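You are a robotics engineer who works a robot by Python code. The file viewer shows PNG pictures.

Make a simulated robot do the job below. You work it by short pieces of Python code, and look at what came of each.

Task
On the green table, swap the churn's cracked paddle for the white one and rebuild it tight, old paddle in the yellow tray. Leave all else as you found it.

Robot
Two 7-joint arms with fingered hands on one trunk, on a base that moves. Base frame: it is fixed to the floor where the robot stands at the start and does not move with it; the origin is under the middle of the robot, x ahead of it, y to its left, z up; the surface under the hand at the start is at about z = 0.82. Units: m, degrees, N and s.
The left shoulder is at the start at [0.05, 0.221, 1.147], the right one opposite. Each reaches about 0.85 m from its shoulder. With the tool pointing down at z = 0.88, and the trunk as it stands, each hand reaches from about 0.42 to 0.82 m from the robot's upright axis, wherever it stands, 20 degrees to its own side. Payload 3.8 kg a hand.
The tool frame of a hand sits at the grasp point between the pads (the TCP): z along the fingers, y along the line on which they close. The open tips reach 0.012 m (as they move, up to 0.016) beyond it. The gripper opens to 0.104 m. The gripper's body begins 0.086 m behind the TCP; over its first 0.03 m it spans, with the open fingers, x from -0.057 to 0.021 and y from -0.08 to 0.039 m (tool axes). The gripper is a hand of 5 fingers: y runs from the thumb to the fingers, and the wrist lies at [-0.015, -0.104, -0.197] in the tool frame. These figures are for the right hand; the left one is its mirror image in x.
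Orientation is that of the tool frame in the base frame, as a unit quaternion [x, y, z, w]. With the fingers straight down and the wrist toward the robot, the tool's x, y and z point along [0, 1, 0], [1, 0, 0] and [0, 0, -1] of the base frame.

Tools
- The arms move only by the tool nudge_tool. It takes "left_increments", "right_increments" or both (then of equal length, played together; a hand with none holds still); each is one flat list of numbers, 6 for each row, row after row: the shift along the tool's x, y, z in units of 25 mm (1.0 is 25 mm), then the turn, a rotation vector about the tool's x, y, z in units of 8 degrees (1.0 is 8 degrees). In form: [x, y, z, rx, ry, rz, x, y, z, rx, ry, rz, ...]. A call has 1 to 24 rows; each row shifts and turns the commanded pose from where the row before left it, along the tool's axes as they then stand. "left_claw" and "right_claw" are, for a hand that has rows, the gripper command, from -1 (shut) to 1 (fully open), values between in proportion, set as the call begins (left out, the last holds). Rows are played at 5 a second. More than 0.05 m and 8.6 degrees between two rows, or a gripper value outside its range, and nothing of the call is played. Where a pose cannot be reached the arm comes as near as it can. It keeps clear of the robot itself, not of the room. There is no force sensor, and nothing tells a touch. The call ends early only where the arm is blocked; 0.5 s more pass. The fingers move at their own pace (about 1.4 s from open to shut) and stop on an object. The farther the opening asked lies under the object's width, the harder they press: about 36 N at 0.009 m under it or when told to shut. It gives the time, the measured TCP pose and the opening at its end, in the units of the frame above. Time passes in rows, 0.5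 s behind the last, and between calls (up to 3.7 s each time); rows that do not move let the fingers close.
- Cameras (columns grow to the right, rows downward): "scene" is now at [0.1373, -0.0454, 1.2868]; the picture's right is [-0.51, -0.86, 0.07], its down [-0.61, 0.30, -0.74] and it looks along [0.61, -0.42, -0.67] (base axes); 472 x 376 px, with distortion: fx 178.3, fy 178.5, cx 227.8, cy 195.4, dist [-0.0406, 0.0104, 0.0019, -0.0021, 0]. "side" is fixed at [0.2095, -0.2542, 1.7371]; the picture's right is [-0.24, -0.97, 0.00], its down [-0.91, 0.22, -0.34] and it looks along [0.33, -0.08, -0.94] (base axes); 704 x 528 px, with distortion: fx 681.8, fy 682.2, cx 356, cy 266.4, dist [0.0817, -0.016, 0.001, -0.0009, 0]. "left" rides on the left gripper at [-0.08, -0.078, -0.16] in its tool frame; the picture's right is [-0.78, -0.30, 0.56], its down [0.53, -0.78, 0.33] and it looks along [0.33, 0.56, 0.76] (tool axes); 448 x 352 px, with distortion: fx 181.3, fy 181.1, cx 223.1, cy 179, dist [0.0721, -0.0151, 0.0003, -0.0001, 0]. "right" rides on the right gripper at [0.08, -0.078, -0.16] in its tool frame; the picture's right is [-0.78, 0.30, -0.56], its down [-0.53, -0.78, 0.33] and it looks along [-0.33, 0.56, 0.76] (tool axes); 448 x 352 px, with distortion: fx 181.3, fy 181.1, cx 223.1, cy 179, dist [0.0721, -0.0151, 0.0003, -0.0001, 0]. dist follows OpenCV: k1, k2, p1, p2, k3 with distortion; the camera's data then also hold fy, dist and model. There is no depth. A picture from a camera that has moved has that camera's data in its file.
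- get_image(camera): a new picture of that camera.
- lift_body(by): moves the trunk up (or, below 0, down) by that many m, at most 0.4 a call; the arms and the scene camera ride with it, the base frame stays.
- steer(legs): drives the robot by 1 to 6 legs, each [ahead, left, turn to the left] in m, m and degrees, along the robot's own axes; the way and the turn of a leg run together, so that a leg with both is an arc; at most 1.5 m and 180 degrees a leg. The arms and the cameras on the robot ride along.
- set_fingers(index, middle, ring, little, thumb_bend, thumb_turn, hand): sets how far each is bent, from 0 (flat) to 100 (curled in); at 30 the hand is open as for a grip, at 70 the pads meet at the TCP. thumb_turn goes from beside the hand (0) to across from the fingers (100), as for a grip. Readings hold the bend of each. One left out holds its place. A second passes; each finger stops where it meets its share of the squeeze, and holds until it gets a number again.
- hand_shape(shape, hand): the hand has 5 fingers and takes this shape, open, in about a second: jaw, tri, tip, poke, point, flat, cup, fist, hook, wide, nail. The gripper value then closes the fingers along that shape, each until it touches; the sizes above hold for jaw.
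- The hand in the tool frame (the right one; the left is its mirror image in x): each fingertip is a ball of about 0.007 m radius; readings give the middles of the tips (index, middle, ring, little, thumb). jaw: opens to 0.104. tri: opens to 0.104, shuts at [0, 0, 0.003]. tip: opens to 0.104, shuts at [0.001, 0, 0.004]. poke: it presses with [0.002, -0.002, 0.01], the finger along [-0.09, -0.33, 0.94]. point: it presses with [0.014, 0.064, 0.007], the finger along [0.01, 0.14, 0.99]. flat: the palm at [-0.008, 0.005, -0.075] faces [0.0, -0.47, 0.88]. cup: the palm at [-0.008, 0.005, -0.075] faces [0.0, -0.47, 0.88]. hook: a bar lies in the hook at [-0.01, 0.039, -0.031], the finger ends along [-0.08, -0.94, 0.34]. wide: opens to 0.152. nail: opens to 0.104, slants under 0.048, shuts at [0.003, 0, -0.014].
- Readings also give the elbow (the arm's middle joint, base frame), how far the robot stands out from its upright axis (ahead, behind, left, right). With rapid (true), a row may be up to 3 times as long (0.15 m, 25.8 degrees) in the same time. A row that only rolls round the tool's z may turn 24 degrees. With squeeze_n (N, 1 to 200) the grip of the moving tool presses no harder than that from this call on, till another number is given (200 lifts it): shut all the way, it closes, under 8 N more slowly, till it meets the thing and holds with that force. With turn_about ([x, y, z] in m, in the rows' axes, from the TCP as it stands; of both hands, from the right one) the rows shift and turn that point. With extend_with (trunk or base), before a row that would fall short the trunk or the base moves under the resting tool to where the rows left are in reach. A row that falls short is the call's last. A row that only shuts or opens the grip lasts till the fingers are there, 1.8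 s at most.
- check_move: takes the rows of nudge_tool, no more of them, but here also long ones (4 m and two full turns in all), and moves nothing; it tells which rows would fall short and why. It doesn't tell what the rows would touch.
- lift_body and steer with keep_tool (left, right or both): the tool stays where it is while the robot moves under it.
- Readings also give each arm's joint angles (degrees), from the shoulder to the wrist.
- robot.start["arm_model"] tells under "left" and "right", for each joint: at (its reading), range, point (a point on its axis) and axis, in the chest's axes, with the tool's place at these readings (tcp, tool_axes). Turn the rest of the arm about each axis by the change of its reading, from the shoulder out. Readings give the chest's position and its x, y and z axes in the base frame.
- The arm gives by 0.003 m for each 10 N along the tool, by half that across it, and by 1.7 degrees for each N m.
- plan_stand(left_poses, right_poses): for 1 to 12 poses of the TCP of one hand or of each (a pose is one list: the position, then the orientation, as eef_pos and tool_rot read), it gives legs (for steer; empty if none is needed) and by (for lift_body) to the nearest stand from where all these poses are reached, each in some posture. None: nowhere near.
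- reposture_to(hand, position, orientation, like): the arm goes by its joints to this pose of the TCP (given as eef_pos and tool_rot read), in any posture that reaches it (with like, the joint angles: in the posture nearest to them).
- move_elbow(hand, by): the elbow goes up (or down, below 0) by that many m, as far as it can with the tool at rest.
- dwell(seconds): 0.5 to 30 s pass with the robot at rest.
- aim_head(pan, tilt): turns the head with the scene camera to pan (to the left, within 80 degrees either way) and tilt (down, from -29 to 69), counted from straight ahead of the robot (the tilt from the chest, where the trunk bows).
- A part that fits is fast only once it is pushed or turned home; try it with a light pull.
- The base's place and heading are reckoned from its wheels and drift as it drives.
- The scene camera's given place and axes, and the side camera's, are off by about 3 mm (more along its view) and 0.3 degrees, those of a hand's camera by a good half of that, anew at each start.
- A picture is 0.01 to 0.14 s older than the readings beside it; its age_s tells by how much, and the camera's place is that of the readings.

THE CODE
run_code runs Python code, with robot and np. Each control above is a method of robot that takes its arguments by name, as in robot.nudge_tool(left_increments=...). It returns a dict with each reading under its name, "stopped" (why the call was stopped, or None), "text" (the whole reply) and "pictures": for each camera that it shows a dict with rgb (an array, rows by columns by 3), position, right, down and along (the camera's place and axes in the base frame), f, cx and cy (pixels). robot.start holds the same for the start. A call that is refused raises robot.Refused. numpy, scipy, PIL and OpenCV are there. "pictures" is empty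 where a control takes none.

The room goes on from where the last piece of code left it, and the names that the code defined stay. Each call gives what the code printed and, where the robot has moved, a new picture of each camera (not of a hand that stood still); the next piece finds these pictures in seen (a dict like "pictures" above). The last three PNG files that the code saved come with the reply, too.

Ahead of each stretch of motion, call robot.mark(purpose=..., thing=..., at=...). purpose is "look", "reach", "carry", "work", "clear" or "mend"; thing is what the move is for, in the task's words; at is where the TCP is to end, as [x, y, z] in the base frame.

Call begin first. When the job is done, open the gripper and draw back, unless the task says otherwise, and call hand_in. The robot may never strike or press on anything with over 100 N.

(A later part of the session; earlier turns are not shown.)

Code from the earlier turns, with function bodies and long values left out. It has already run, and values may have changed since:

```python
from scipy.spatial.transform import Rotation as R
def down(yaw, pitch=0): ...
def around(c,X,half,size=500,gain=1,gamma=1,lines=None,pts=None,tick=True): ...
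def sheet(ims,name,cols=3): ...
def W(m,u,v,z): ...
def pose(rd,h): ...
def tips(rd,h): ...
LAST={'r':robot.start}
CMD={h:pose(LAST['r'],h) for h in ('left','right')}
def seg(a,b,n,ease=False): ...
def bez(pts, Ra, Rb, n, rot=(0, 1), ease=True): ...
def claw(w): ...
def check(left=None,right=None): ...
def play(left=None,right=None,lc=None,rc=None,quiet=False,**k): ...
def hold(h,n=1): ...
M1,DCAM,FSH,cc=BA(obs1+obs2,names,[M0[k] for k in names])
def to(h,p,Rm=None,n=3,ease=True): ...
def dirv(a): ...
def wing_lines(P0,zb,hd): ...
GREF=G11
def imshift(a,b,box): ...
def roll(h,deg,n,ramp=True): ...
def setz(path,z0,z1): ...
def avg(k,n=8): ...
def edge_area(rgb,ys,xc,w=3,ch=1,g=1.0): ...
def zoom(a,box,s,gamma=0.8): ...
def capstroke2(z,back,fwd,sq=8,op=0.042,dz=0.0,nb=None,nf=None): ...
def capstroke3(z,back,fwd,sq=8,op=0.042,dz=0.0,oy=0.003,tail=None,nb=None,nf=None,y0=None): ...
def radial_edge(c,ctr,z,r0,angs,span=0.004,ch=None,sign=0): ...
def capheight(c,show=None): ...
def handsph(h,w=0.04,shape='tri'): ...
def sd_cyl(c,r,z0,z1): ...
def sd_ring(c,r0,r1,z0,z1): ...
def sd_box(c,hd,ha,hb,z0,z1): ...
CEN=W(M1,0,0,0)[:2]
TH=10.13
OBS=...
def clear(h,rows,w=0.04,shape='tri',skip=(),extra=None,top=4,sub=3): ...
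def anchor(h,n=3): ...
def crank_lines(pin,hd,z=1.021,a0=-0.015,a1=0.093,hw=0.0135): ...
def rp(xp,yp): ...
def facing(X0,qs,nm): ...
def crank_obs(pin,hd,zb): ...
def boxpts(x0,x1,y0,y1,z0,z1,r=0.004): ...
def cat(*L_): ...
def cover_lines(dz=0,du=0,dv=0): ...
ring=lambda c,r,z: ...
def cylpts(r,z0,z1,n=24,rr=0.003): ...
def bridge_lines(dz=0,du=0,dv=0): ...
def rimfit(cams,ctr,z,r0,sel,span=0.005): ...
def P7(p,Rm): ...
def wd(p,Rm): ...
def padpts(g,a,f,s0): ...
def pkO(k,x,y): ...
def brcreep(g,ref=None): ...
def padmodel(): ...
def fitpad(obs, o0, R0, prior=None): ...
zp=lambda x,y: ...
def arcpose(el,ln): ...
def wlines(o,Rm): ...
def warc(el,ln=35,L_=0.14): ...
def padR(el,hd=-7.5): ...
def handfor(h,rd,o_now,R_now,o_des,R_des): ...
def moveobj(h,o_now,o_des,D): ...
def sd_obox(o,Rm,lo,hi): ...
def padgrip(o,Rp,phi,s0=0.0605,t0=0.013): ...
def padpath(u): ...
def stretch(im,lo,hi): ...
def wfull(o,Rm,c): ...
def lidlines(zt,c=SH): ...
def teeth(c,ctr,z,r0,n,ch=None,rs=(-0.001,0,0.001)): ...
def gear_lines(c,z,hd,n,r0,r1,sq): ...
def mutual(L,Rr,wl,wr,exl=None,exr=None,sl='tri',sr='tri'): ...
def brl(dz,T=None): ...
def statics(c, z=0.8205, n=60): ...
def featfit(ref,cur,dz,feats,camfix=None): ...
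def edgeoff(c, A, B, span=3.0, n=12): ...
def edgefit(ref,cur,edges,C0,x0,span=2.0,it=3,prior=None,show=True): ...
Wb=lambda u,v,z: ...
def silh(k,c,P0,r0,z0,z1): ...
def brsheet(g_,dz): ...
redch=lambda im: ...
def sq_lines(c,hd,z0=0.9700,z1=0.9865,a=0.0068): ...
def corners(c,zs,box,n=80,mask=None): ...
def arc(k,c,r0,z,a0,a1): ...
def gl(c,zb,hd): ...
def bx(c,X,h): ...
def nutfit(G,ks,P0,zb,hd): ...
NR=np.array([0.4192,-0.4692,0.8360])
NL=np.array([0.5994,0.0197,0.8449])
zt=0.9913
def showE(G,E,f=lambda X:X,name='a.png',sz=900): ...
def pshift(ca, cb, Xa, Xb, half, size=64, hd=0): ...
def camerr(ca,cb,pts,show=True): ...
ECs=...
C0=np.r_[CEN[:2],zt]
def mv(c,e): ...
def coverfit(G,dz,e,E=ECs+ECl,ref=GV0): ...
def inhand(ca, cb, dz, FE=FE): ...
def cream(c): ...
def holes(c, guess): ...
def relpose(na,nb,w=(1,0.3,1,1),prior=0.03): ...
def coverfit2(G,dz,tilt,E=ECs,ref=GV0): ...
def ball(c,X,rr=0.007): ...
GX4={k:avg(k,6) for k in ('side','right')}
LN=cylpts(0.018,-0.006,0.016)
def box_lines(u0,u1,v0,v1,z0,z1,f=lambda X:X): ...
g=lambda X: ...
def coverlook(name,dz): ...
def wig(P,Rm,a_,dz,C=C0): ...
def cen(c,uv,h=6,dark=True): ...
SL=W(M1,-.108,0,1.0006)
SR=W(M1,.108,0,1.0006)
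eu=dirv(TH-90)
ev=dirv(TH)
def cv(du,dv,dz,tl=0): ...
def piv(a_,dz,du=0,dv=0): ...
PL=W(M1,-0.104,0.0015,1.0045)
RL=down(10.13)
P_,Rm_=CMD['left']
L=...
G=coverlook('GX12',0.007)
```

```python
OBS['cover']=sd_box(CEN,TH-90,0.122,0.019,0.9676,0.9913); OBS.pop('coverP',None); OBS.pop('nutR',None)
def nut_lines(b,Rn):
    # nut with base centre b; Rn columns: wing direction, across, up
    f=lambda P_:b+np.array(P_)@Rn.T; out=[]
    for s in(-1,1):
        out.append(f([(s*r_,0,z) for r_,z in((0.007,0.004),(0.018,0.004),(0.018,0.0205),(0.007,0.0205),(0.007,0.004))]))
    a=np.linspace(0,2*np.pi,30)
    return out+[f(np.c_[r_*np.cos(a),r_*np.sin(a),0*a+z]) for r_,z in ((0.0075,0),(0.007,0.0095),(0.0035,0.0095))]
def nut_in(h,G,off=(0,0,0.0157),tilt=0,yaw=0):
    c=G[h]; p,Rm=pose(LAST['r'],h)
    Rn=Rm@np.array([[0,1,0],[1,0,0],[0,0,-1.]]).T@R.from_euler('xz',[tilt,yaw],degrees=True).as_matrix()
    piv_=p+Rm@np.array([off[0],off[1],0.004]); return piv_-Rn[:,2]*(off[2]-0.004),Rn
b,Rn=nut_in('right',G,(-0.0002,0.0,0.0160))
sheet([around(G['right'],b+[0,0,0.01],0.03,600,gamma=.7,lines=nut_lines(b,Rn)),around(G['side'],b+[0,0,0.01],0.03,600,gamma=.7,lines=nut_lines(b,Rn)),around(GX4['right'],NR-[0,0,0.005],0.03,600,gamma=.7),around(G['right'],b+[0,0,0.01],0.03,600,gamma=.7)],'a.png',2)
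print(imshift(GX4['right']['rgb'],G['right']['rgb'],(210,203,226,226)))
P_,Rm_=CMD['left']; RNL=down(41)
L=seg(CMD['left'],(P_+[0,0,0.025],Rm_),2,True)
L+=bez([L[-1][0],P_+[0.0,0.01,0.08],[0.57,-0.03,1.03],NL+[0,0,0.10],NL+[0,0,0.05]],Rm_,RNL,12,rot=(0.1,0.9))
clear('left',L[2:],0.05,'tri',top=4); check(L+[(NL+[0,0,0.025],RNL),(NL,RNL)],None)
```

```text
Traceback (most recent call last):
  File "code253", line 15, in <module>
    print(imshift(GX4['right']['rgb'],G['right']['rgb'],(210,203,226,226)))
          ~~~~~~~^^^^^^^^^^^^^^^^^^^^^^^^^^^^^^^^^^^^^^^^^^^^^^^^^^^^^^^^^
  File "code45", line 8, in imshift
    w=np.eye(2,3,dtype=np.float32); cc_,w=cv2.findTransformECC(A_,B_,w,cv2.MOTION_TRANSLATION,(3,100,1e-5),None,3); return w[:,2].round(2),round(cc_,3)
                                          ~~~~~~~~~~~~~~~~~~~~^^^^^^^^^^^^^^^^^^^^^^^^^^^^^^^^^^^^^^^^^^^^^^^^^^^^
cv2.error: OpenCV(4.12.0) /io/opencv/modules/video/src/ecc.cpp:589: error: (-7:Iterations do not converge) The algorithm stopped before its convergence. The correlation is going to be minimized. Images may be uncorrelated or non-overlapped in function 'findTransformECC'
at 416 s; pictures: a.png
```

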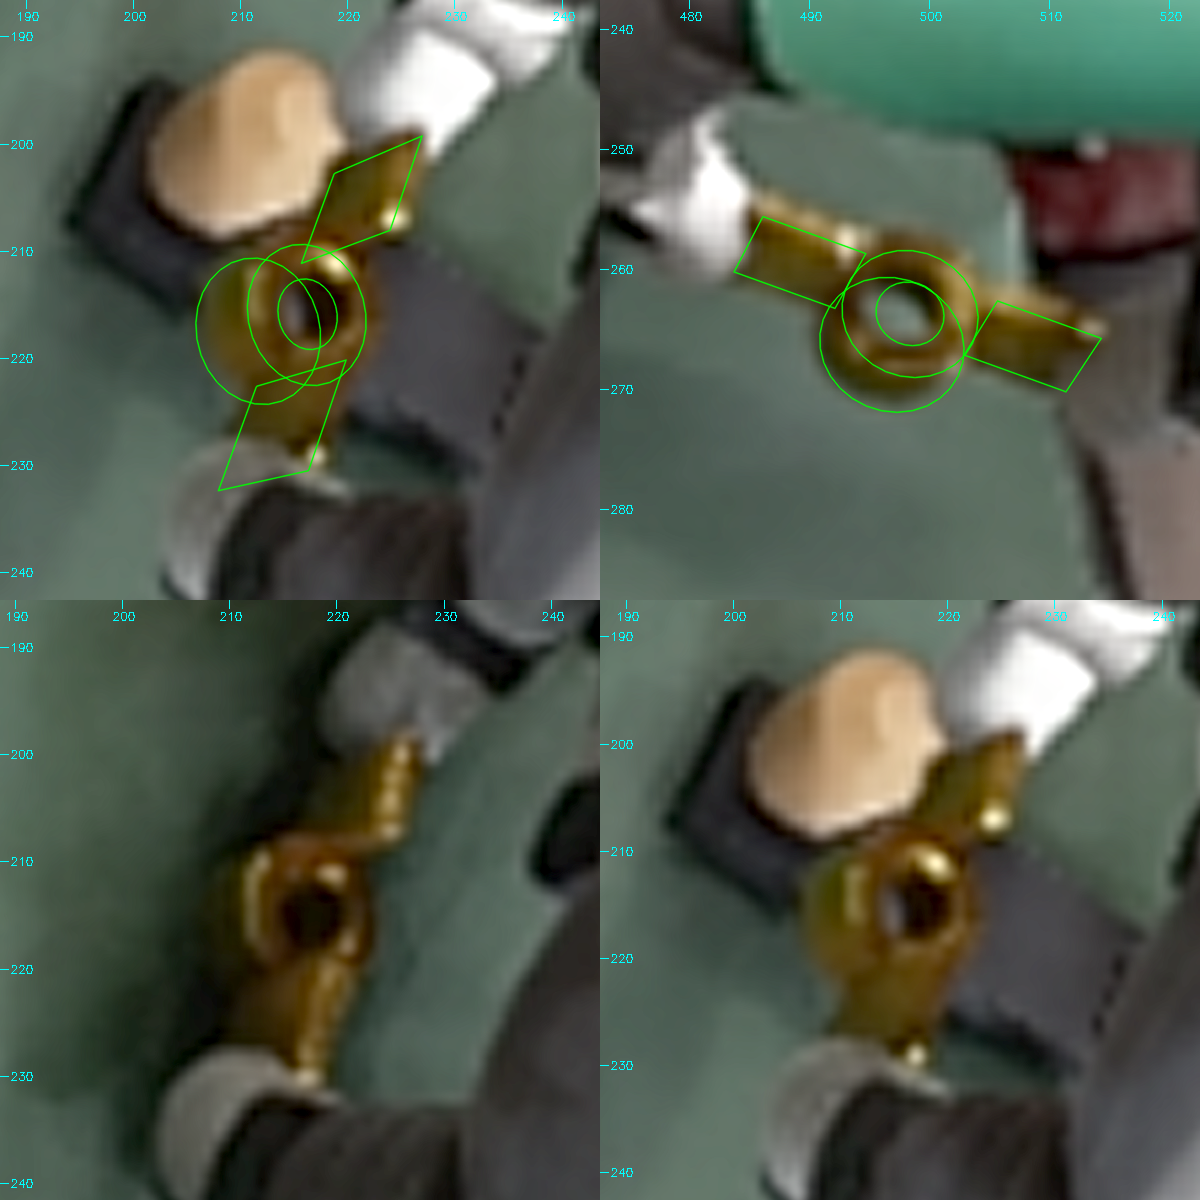

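```python
P_,Rm_=CMD['left']; RNL=down(41)
L=seg(CMD['left'],(P_+[0,0,0.025],Rm_),2,True)
L+=bez([L[-1][0],P_+[0.0,0.01,0.08],[0.57,-0.03,1.03],NL+[0,0,0.10],NL+[0,0,0.05]],Rm_,RNL,12,rot=(0.1,0.9))
clear('left',L[2:],0.05,'tri',top=4); check(L+[(NL+[0,0,0.025],RNL),(NL,RNL)],None)
for yaw in (190,160,130,100,72,40,0,-40,-55,-70,-85,-100):
    print(yaw,end=' '); clear('right',[(np.r_[SR[:2],1.0105],down(yaw))]*2,0.034,'tip',skip=('studR','cover','bridge','lugR','gear'),top=2)
PR=np.r_[SR[:2],1.0215]+0.0004*dirv(72)
Rr=bez([CMD['right'][0],CMD['right'][0]+[0.01,0.0,0.08],PR+[-0.02,-0.05,0.035],PR+[0,0,0.025],PR],CMD['right'][1],down(72),len(L),rot=(0,0.7))
clear('right',Rr,0.034,'tip',extra=LN,top=5); mutual(L,Rr,0.05,0.034,exr=LN,sr='tip')
```

```text
left clear: [('studL', 32, 'thumb', 0.0), ('cover', 34, 'thumb', 0.0), ('nutL', 35, 'finger', 11.0), ('mat', 54, 'finger', 11.0)]
{'left_increments': (16, np.float64(38.3), np.float64(3.2))}
every row is in reach
left fingertips at the last pose, as now bent (base frame): [[0.607, 0.015, 0.842], [0.598, 0.027, 0.841], [0.58, 0.036, 0.909], [0.572, 0.044, 0.914], [0.597, 0.015, 0.842]]
190 right clear: [('pin', 11, 'curled', 0.0), ('hub', 17, 'curled', 0.0)]
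160 right clear: [('pin', 9, 'curled', 0.0), ('hub', 15, 'curled', 0.0)]
130 right clear: [('hub', 13, 'finger', 0.0), ('pin', 19, 'finger', 0.0)]
100 right clear: [('hub', 3, 'finger', 0.0), ('pin', 7, 'finger', 0.0)]
72 right clear: [('hub', 9, 'finger', 0.0), ('pin', 15, 'finger', 0.0)]
40 right clear: [('hub', 25, 'finger', 0.0), ('pin', 33, 'finger', 0.0)]
0 right clear: [('hub', 35, 'thumb', 0.0), ('pin', 43, 'thumb', 0.0)]
-40 right clear: [('hub', 14, 'thumb', 0.0), ('pin', 21, 'thumb', 0.0)]
-55 right clear: [('hub', 7, 'thumb', 0.0), ('pin', 12, 'thumb', 0.0)]
-70 right clear: [('hub', 3, 'thumb', 0.0), ('pin', 7, 'thumb', 0.0)]
-85 right clear: [('hub', 2, 'thumb', 0.0), ('pin', 6, 'thumb', 0.0)]
-100 right clear: [('hub', 5, 'thumb', 0.0), ('pin', 10, 'thumb', 0.0)]
right clear: [('studR', 7, 'LOAD', 13.0), ('hub', 11, 'finger', 13.0), ('cover', 14, 'LOAD', 13.0), ('pin', 17, 'finger', 13.0), ('gear', 26, 'LOAD', 13.0)]
mutual mm [208, 204, 199, 191, 185, 181, 181, 185, 189, 192, 195, 197, 199, 200]
at 416 s; pictures: scene, side
```

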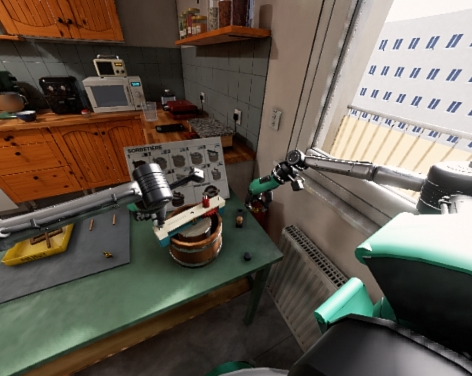

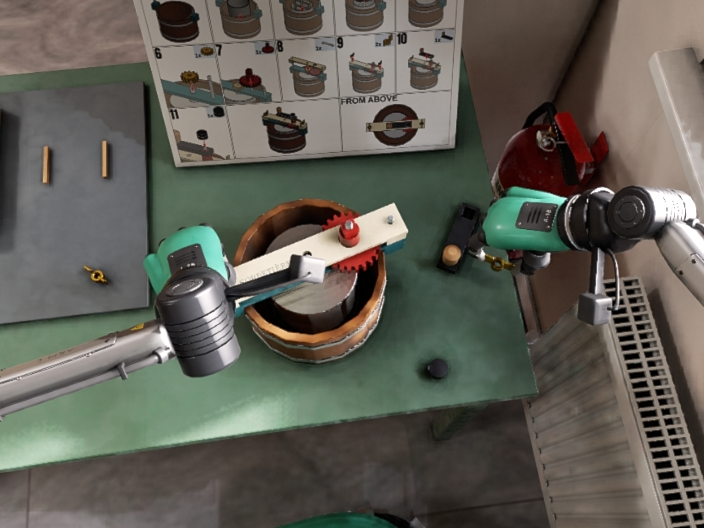

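```python
robot.mark(purpose='carry',thing='right wing nut to its stud; left hand to the left wing nut',at=list(PR.round(4)))
r=play(L,Rr,lc=claw(0.05))
GY1={k:avg(k,8) for k in ('side','scene','right','left')}
b,Rn=nut_in('right',GY1,(-0.0002,0.0008,0.0160))
stud=lambda S:[(ring(S,0.0035,1.0006),(255,0,255)),(ring(S,0.0045,0.9913),(255,0,255))]
sheet([around(GY1['right'],SR+[0,0,0.007],0.03,600,gamma=.8,lines=nut_lines(b,Rn)+stud(SR)),around(GY1['side'],SR+[0,0,0.007],0.03,600,gamma=.8,lines=nut_lines(b,Rn)+stud(SR)),around(GY1['left'],NL,0.04,600,gamma=.7,lines=wing_lines(NL,0.8295,41)),
       around(GY1['right'],SR+[0,0,0.007],0.03,600,gamma=.8),around(GY1['side'],SR+[0,0,0.007],0.03,600,gamma=.8),around(GY1['side'],np.r_[CEN[:2],zt],0.14,600,gamma=.8,lines=cover_lines(0))],'a.png',3)
print(b.round(4),SR.round(4))
x,f=edgefit(GREF,GY1,ECs[:5],C0,np.zeros(6),span=2.5,prior=[.005,.005,.0002,.0005,.0005,.03]); print((x[:3]*1000).round(2),np.degrees(x[3:]).round(2))
```

```text
t 418.9 stopped None
  left cmd [0.5994 0.0197 0.8949] err mm [ 1.2  0.  -0.8] deg [-0.3 -0.1  0.2] open 0.0473 q [80, 22, -94, 74, 43, -83, 101] tips [-0.0087, 0.0313, 0.0036] [-0.0006, -0.0325, 0.0036]
  right cmd [ 0.5201 -0.3713  1.0215] err mm [-0.4  0.3 -1. ] deg [-0.1 -0.1 -0.2] open 0.0329 q [99, 63, -100, 85, 124, -63, -59] tips [-0.0002, 0.0232, 0.0042] [0.0008, -0.0254, 0.0031]
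[ 0.5202 -0.3703  1.0045] [ 0.52   -0.3717  1.0006]
bias [-0.6, -0.6, -0.4, -0.4, -0.2]
res [0.0, 0.0, -0.1, 0.1, -0.0]
[ 0.03 -0.32 -0.  ] [-0.   -0.    0.01]
at 419 s; pictures: scene, right, left, side, a.png
```

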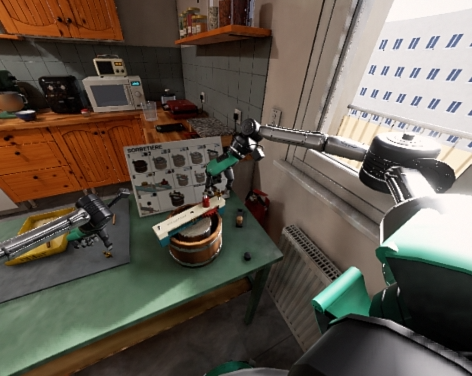

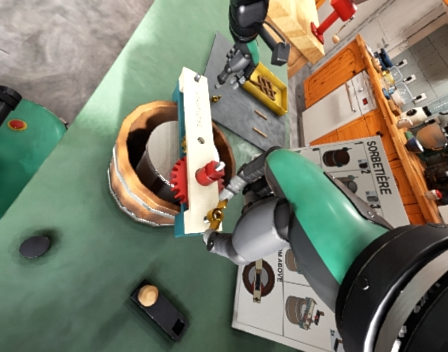

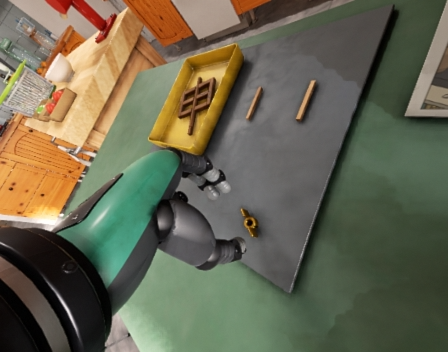

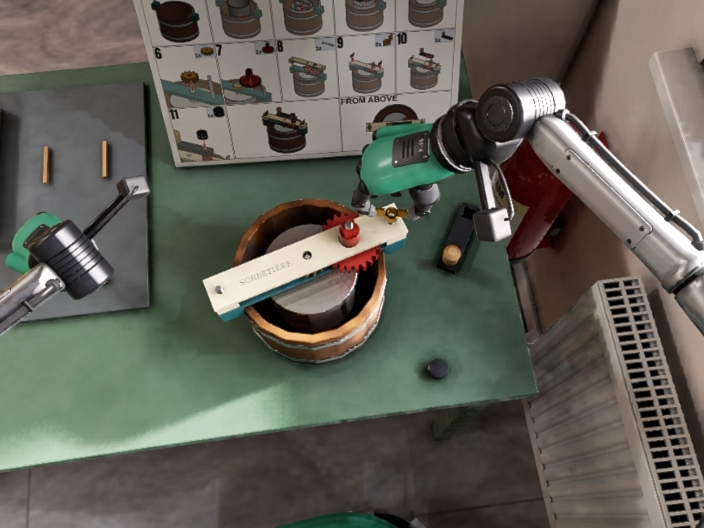

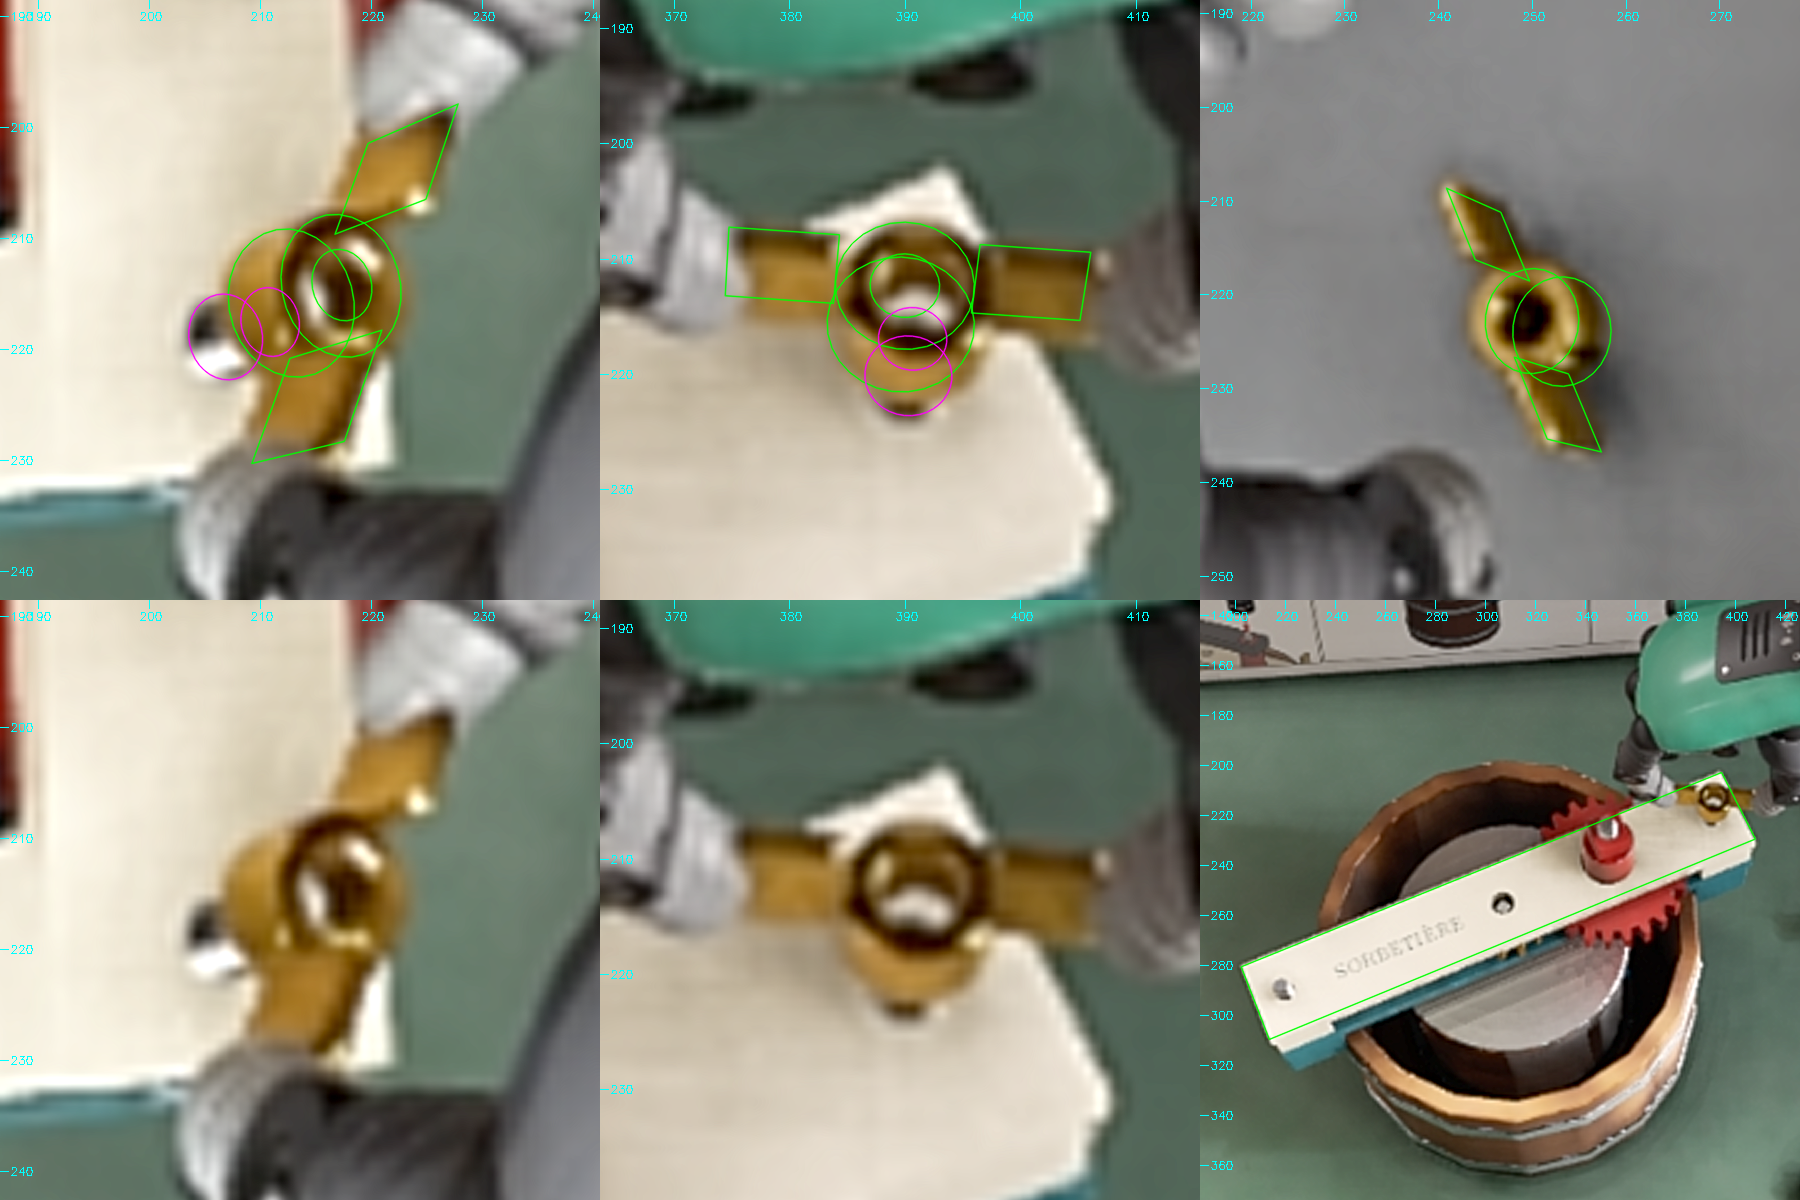

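```python
robot.mark(purpose='reach',thing='left wing nut',at=list(NL))
r=robot.hand_shape(shape='tip',hand='left'); LAST['r']=r; print(r['stopped'])
P_,Rm_=CMD['right']; P_=P_+[0,-0.0004,0]
Rr=[(P_+np.array([dx,dy,-dz])*1e-3,Rm_) for dx,dy,dz in ((0,0,1.5),(0,0,3),(0,0,4),(0.2,0,5),(-0.2,0,6),(0,0,7),(0,0,8),(0,0,9),(0,0,9.6))]
L=hold('left',2)+to('left',NL+[-0.0008,0.0004,0.0008],RNL,7)
clear('left',L,0.05,'tip',skip=('nutL',),top=3)
robot.mark(purpose='carry',thing='right wing nut onto its stud',at=list(Rr[-1][0].round(4)))
r=play(L,Rr,lc=claw(0.05))
GY2={k:avg(k,8) for k in ('side','scene','right','left')}
b,Rn=nut_in('right',GY2,(-0.0002,0.0008,0.0160)); T=tips(r,'left'); cl=GY2['left']
sheet([around(GY2['right'],SR+[0,0,0.007],0.03,600,gamma=.8,lines=nut_lines(b,Rn)+stud(SR)),around(GY2['side'],SR+[0,0,0.007],0.03,600,gamma=.8,lines=nut_lines(b,Rn)+stud(SR)),around(cl,NL,0.045,600,gamma=.7,lines=wing_lines(NL,0.8295,41)+[ball(cl,T[0]),ball(cl,T[4]),(np.array([T[0],T[4]]),(255,0,255))]),
       around(GY2['right'],SR+[0,0,0.007],0.03,600,gamma=.8),around(GY2['side'],SR+[0,0,0.007],0.03,600,gamma=.8),around(GY2['side'],NL,0.045,600,gamma=.8)],'a.png',3)
print(b.round(4),SR.round(4))
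```

```text
None
left clear: [('mat', 5, 'finger', 8.0), ('cover', 71, 'wrist', 8.0), ('studL', 77, 'wrist', 8.0)]
t 422.1 stopped None
  left cmd [0.5986 0.0201 0.8457] err mm [ 2.  -0.9 -1.6] deg [-0.4 -0.2  0.1] open 0.0497 q [76, 19, -96, 69, 41, -78, 103] tips [0.0006, 0.0328, 0.0045] [0.0, -0.0327, 0.0034]
  right cmd [ 0.5201 -0.3717  1.0119] err mm [-0.5  0.  -0.8] deg [-0.1 -0.1 -0.2] open 0.0329 q [98, 63, -100, 85, 124, -62, -60] tips [-0.0002, 0.0232, 0.0042] [0.0008, -0.0271, 0.0034]
[ 0.5201 -0.371   0.9951] [ 0.52   -0.3717  1.0006]
at 422 s; pictures: scene, right, left, side, a.png
```

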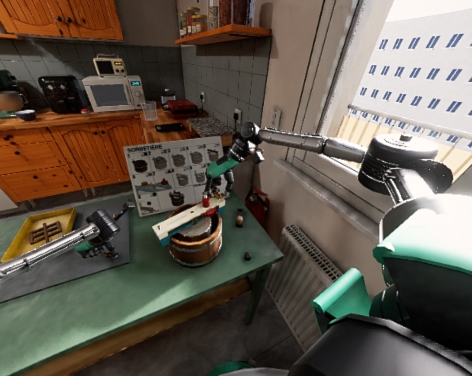

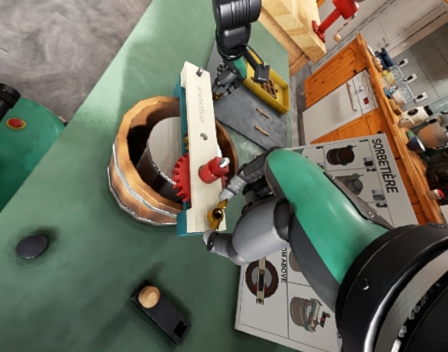

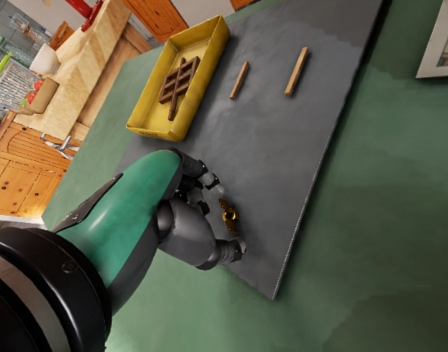

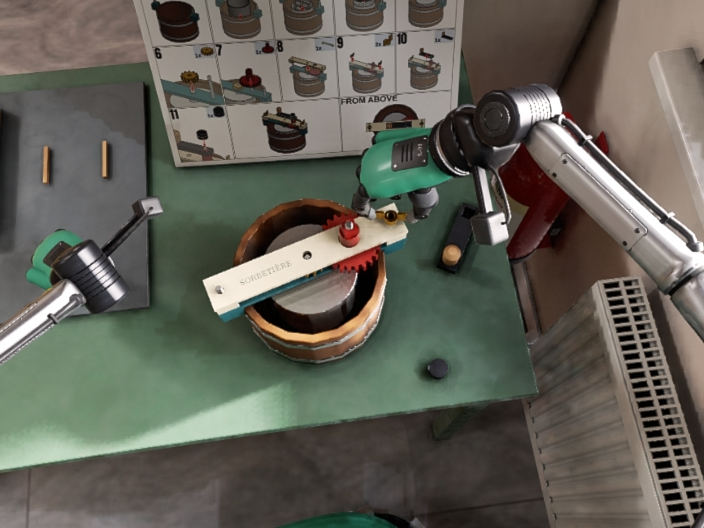

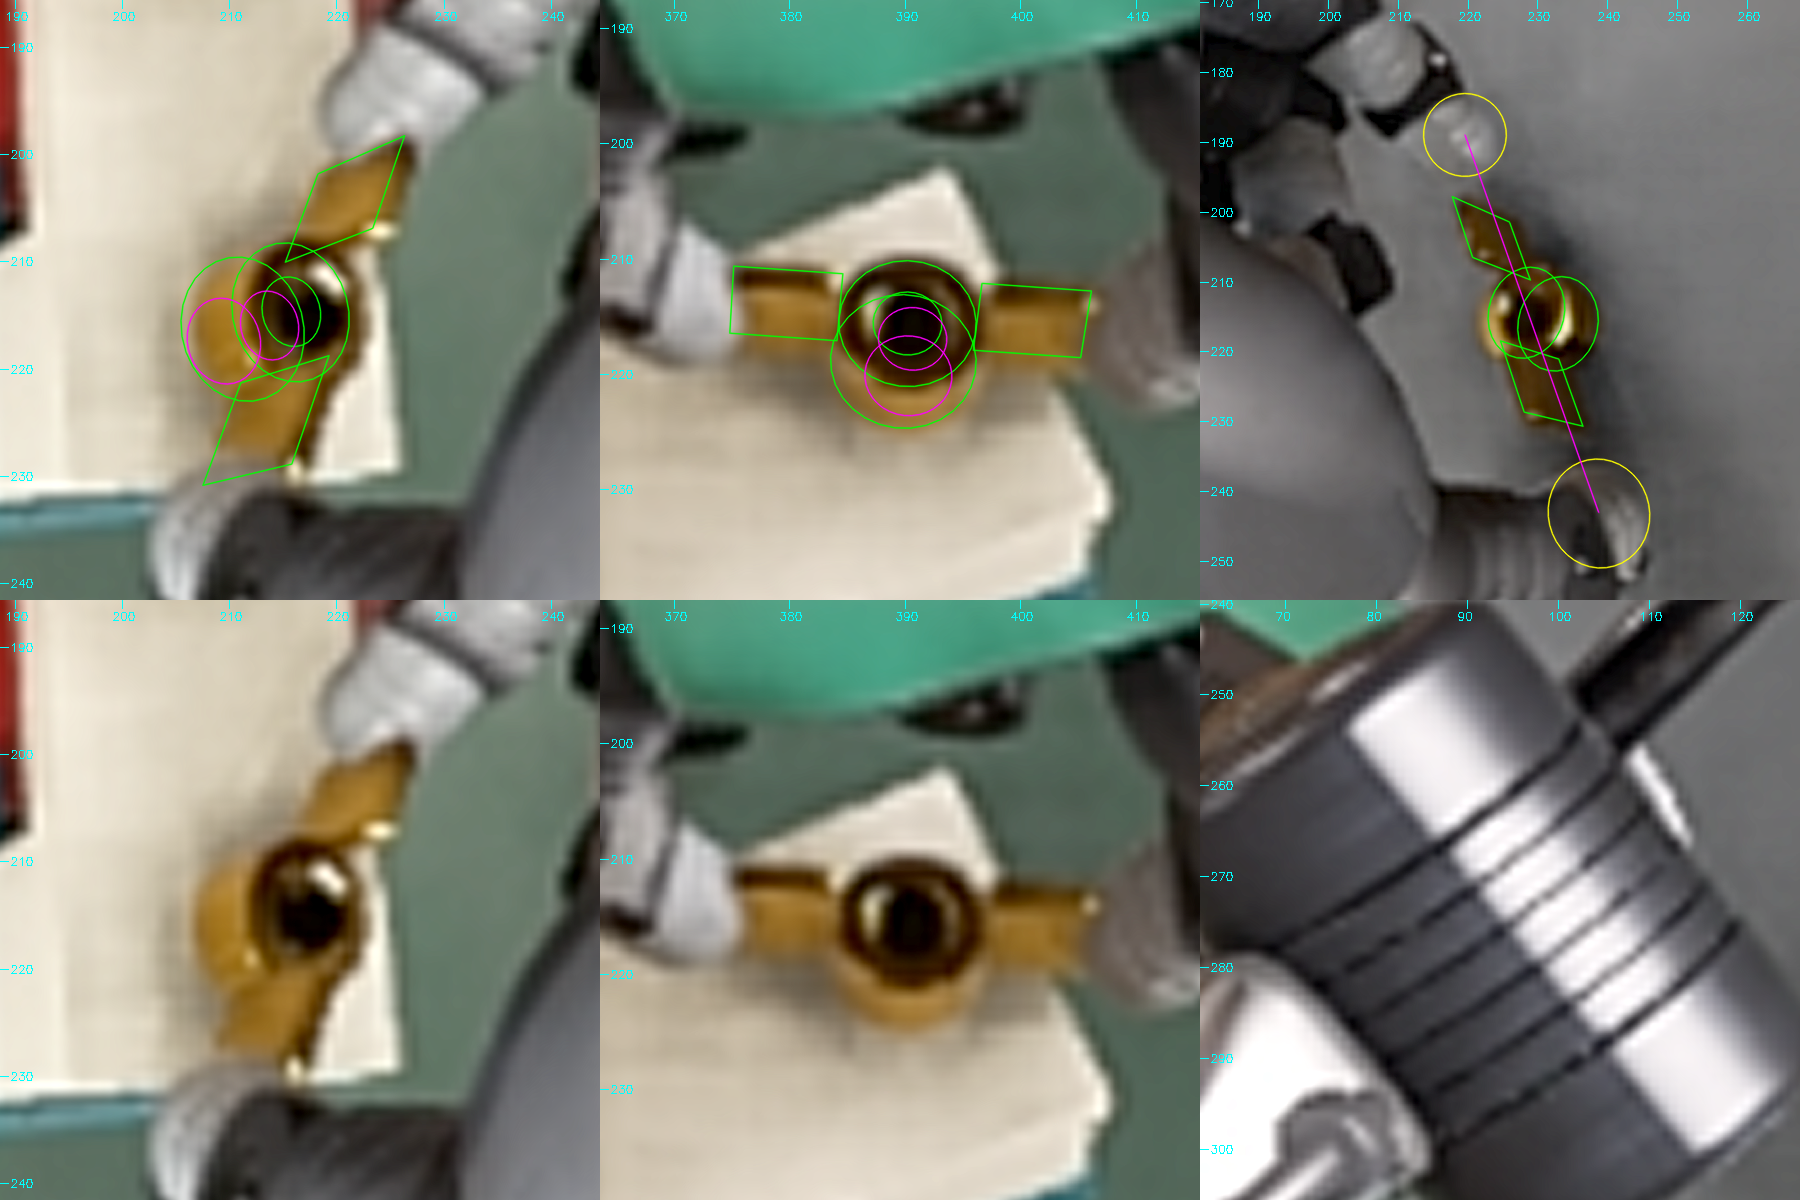

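```python
P_,Rm_=CMD['right']
rows=roll('right',-130,9); n=len(rows)
Rr=[(P_-[0,0,0.0012],Rm_)]+[(p-[0,0,0.0012+0.0006*(i+1)/n],Rm) for i,(p,Rm) in enumerate(rows)]
L=to('left',CMD['left'][0]+0.0006*dirv(131)+[0,0,0.0008],None,2); L+=[L[-1]]*(len(Rr)-len(L))
robot.mark(purpose='work',thing='right wing nut',at=list(Rr[-1][0].round(4)))
r=play(L,Rr)
GY3={k:avg(k,8) for k in ('side','scene','right','left')}
T=tips(r,'left'); cl=GY3['left']
sheet([around(GY3['right'],SR+[0,0,0.007],0.03,600,gamma=.8,lines=wing_lines(SR,0.9950,-58)+stud(SR)),around(GY3['scene'],SR+[0,0,0.007],0.06,600,gamma=.8),around(cl,NL,0.045,600,gamma=.6,lines=[ball(cl,T[0]),ball(cl,T[4]),(np.array([T[0],T[4]]),(255,0,255))]),
       around(GY3['right'],SR+[0,0,0.007],0.03,600,gamma=.8),around(GY3['side'],SR+[0,0,0.007],0.06,600,gamma=.8),around(cl,NL,0.045,600,gamma=.6)],'a.png',3)
```

```text
t 424.7 stopped None
  left cmd [0.5982 0.0206 0.8465] err mm [ 2.  -1.6 -0.7] deg [-0.3 -0.1  0.1] open 0.0497 q [76, 19, -96, 69, 41, -78, 103] tips [0.0006, 0.0328, 0.0045] [0.0, -0.0327, 0.0034]
  right cmd [ 0.5201 -0.3717  1.0101] err mm [-0.3 -0.1  1.5] deg [ 0.3 -0.5 -0.4] open 0.0325 q [105, 51, -108, 105, 60, -93, 113] tips [-0.0001, 0.0242, 0.0034] [0.0005, -0.0234, 0.0034]
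at 425 s; pictures: scene, right, side, a.png
```

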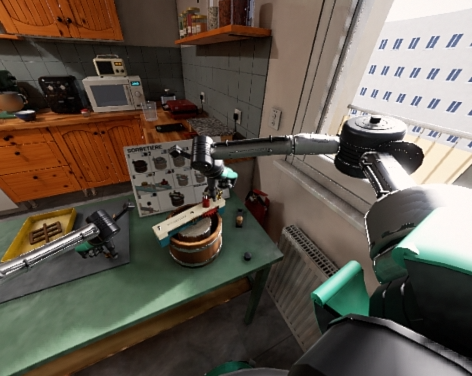

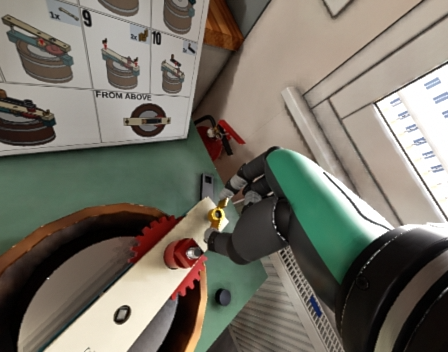

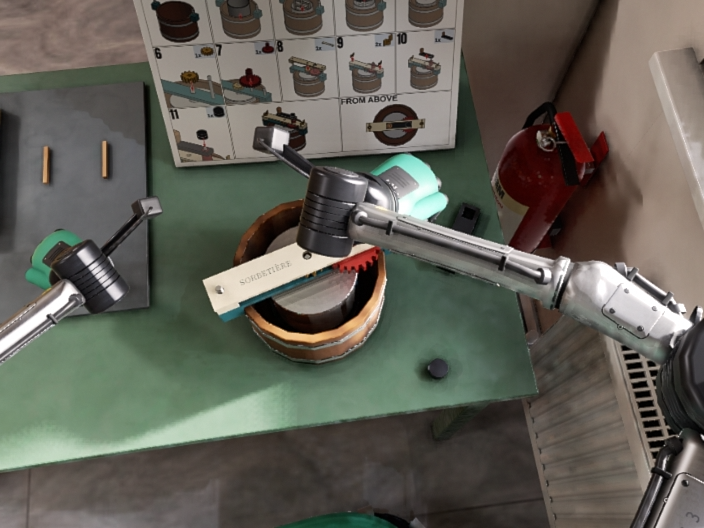

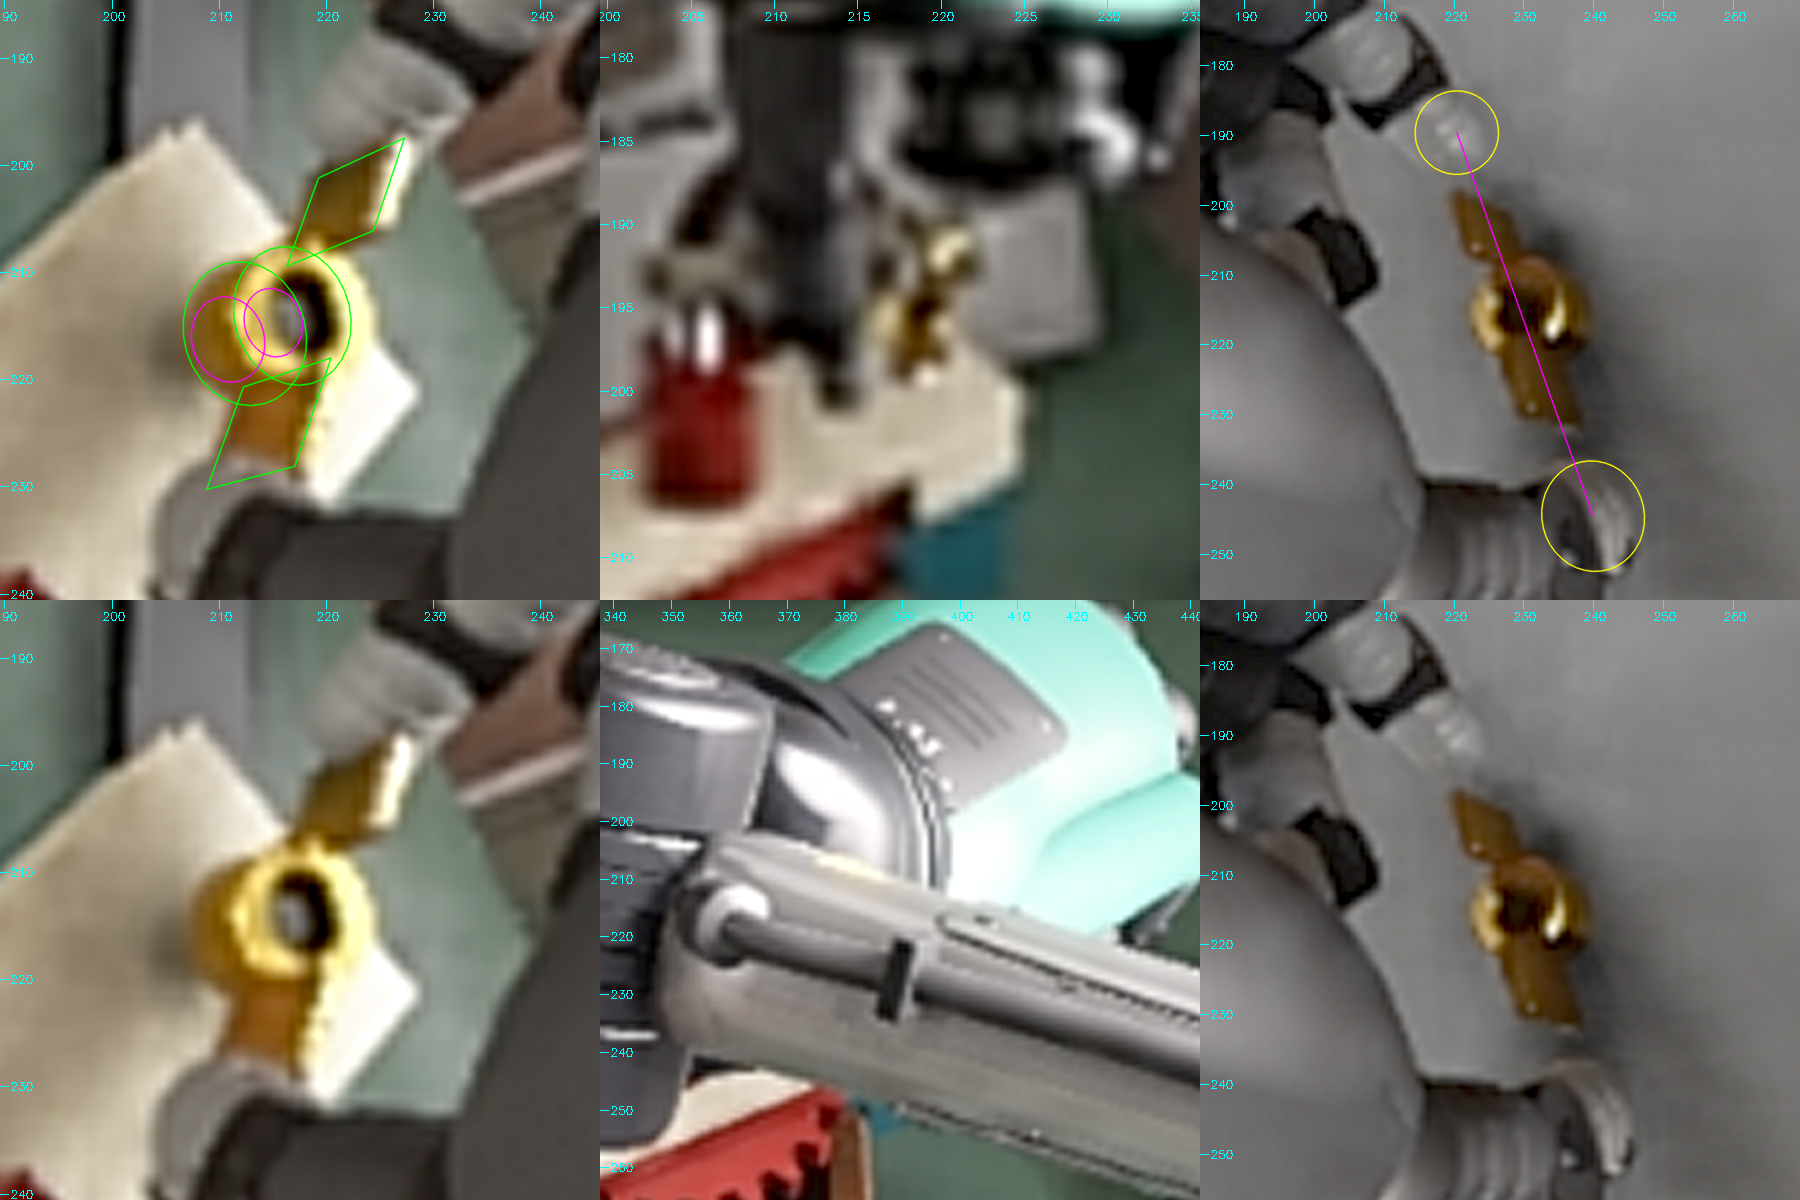

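```python
P_,Rm_=CMD['right']
Rr=hold('right',1)+[(P_+[0,0,0.002],Rm_),(P_+[0,0,0.0042],Rm_)]
robot.mark(purpose='reach',thing='left wing nut (light pull on the right one)',at=list(CMD['left'][0].round(4)))
r=play(hold('left',3),Rr,lc=-1,squeeze_n=7)
GY4={k:avg(k,8) for k in ('side','scene','right','left')}
T=tips(r,'left'); cl=GY4['left']
sheet([around(GY3['right'],SR+[0,0,0.007],0.03,600,gamma=.8),around(GY4['right'],SR+[0,0,0.007],0.03,600,gamma=.8,lines=wing_lines(SR,0.9950,-58)+stud(SR)),around(cl,NL,0.045,600,gamma=.6),
       around(GY3['scene'],SR+[0,0,0.007],0.05,600,gamma=.8),around(GY4['scene'],SR+[0,0,0.007],0.05,600,gamma=.8),around(GY4['right'],SR+[0,0,0.007],0.03,600,gamma=.8)],'a.png',3)
```

```text
t 427.3 stopped None
  left cmd [0.5982 0.0206 0.8465] err mm [ 2.  -1.4 -0.7] deg [-0.3 -0.1  0.1] open 0.0338 q [76, 19, -96, 69, 41, -78, 103] tips [-0.0003, 0.0237, 0.0036] [0.0007, -0.0251, 0.0032]
  right cmd [ 0.5201 -0.3717  1.0143] err mm [ 0.5 -0.7 -2.4] deg [ 0.  -0.1 -0.2] open 0.0323 q [105, 51, -108, 105, 60, -94, 113] tips [-0.0001, 0.0242, 0.0034] [0.0003, -0.0251, 0.0027]
at 427 s; pictures: scene, left, side, a.png
```

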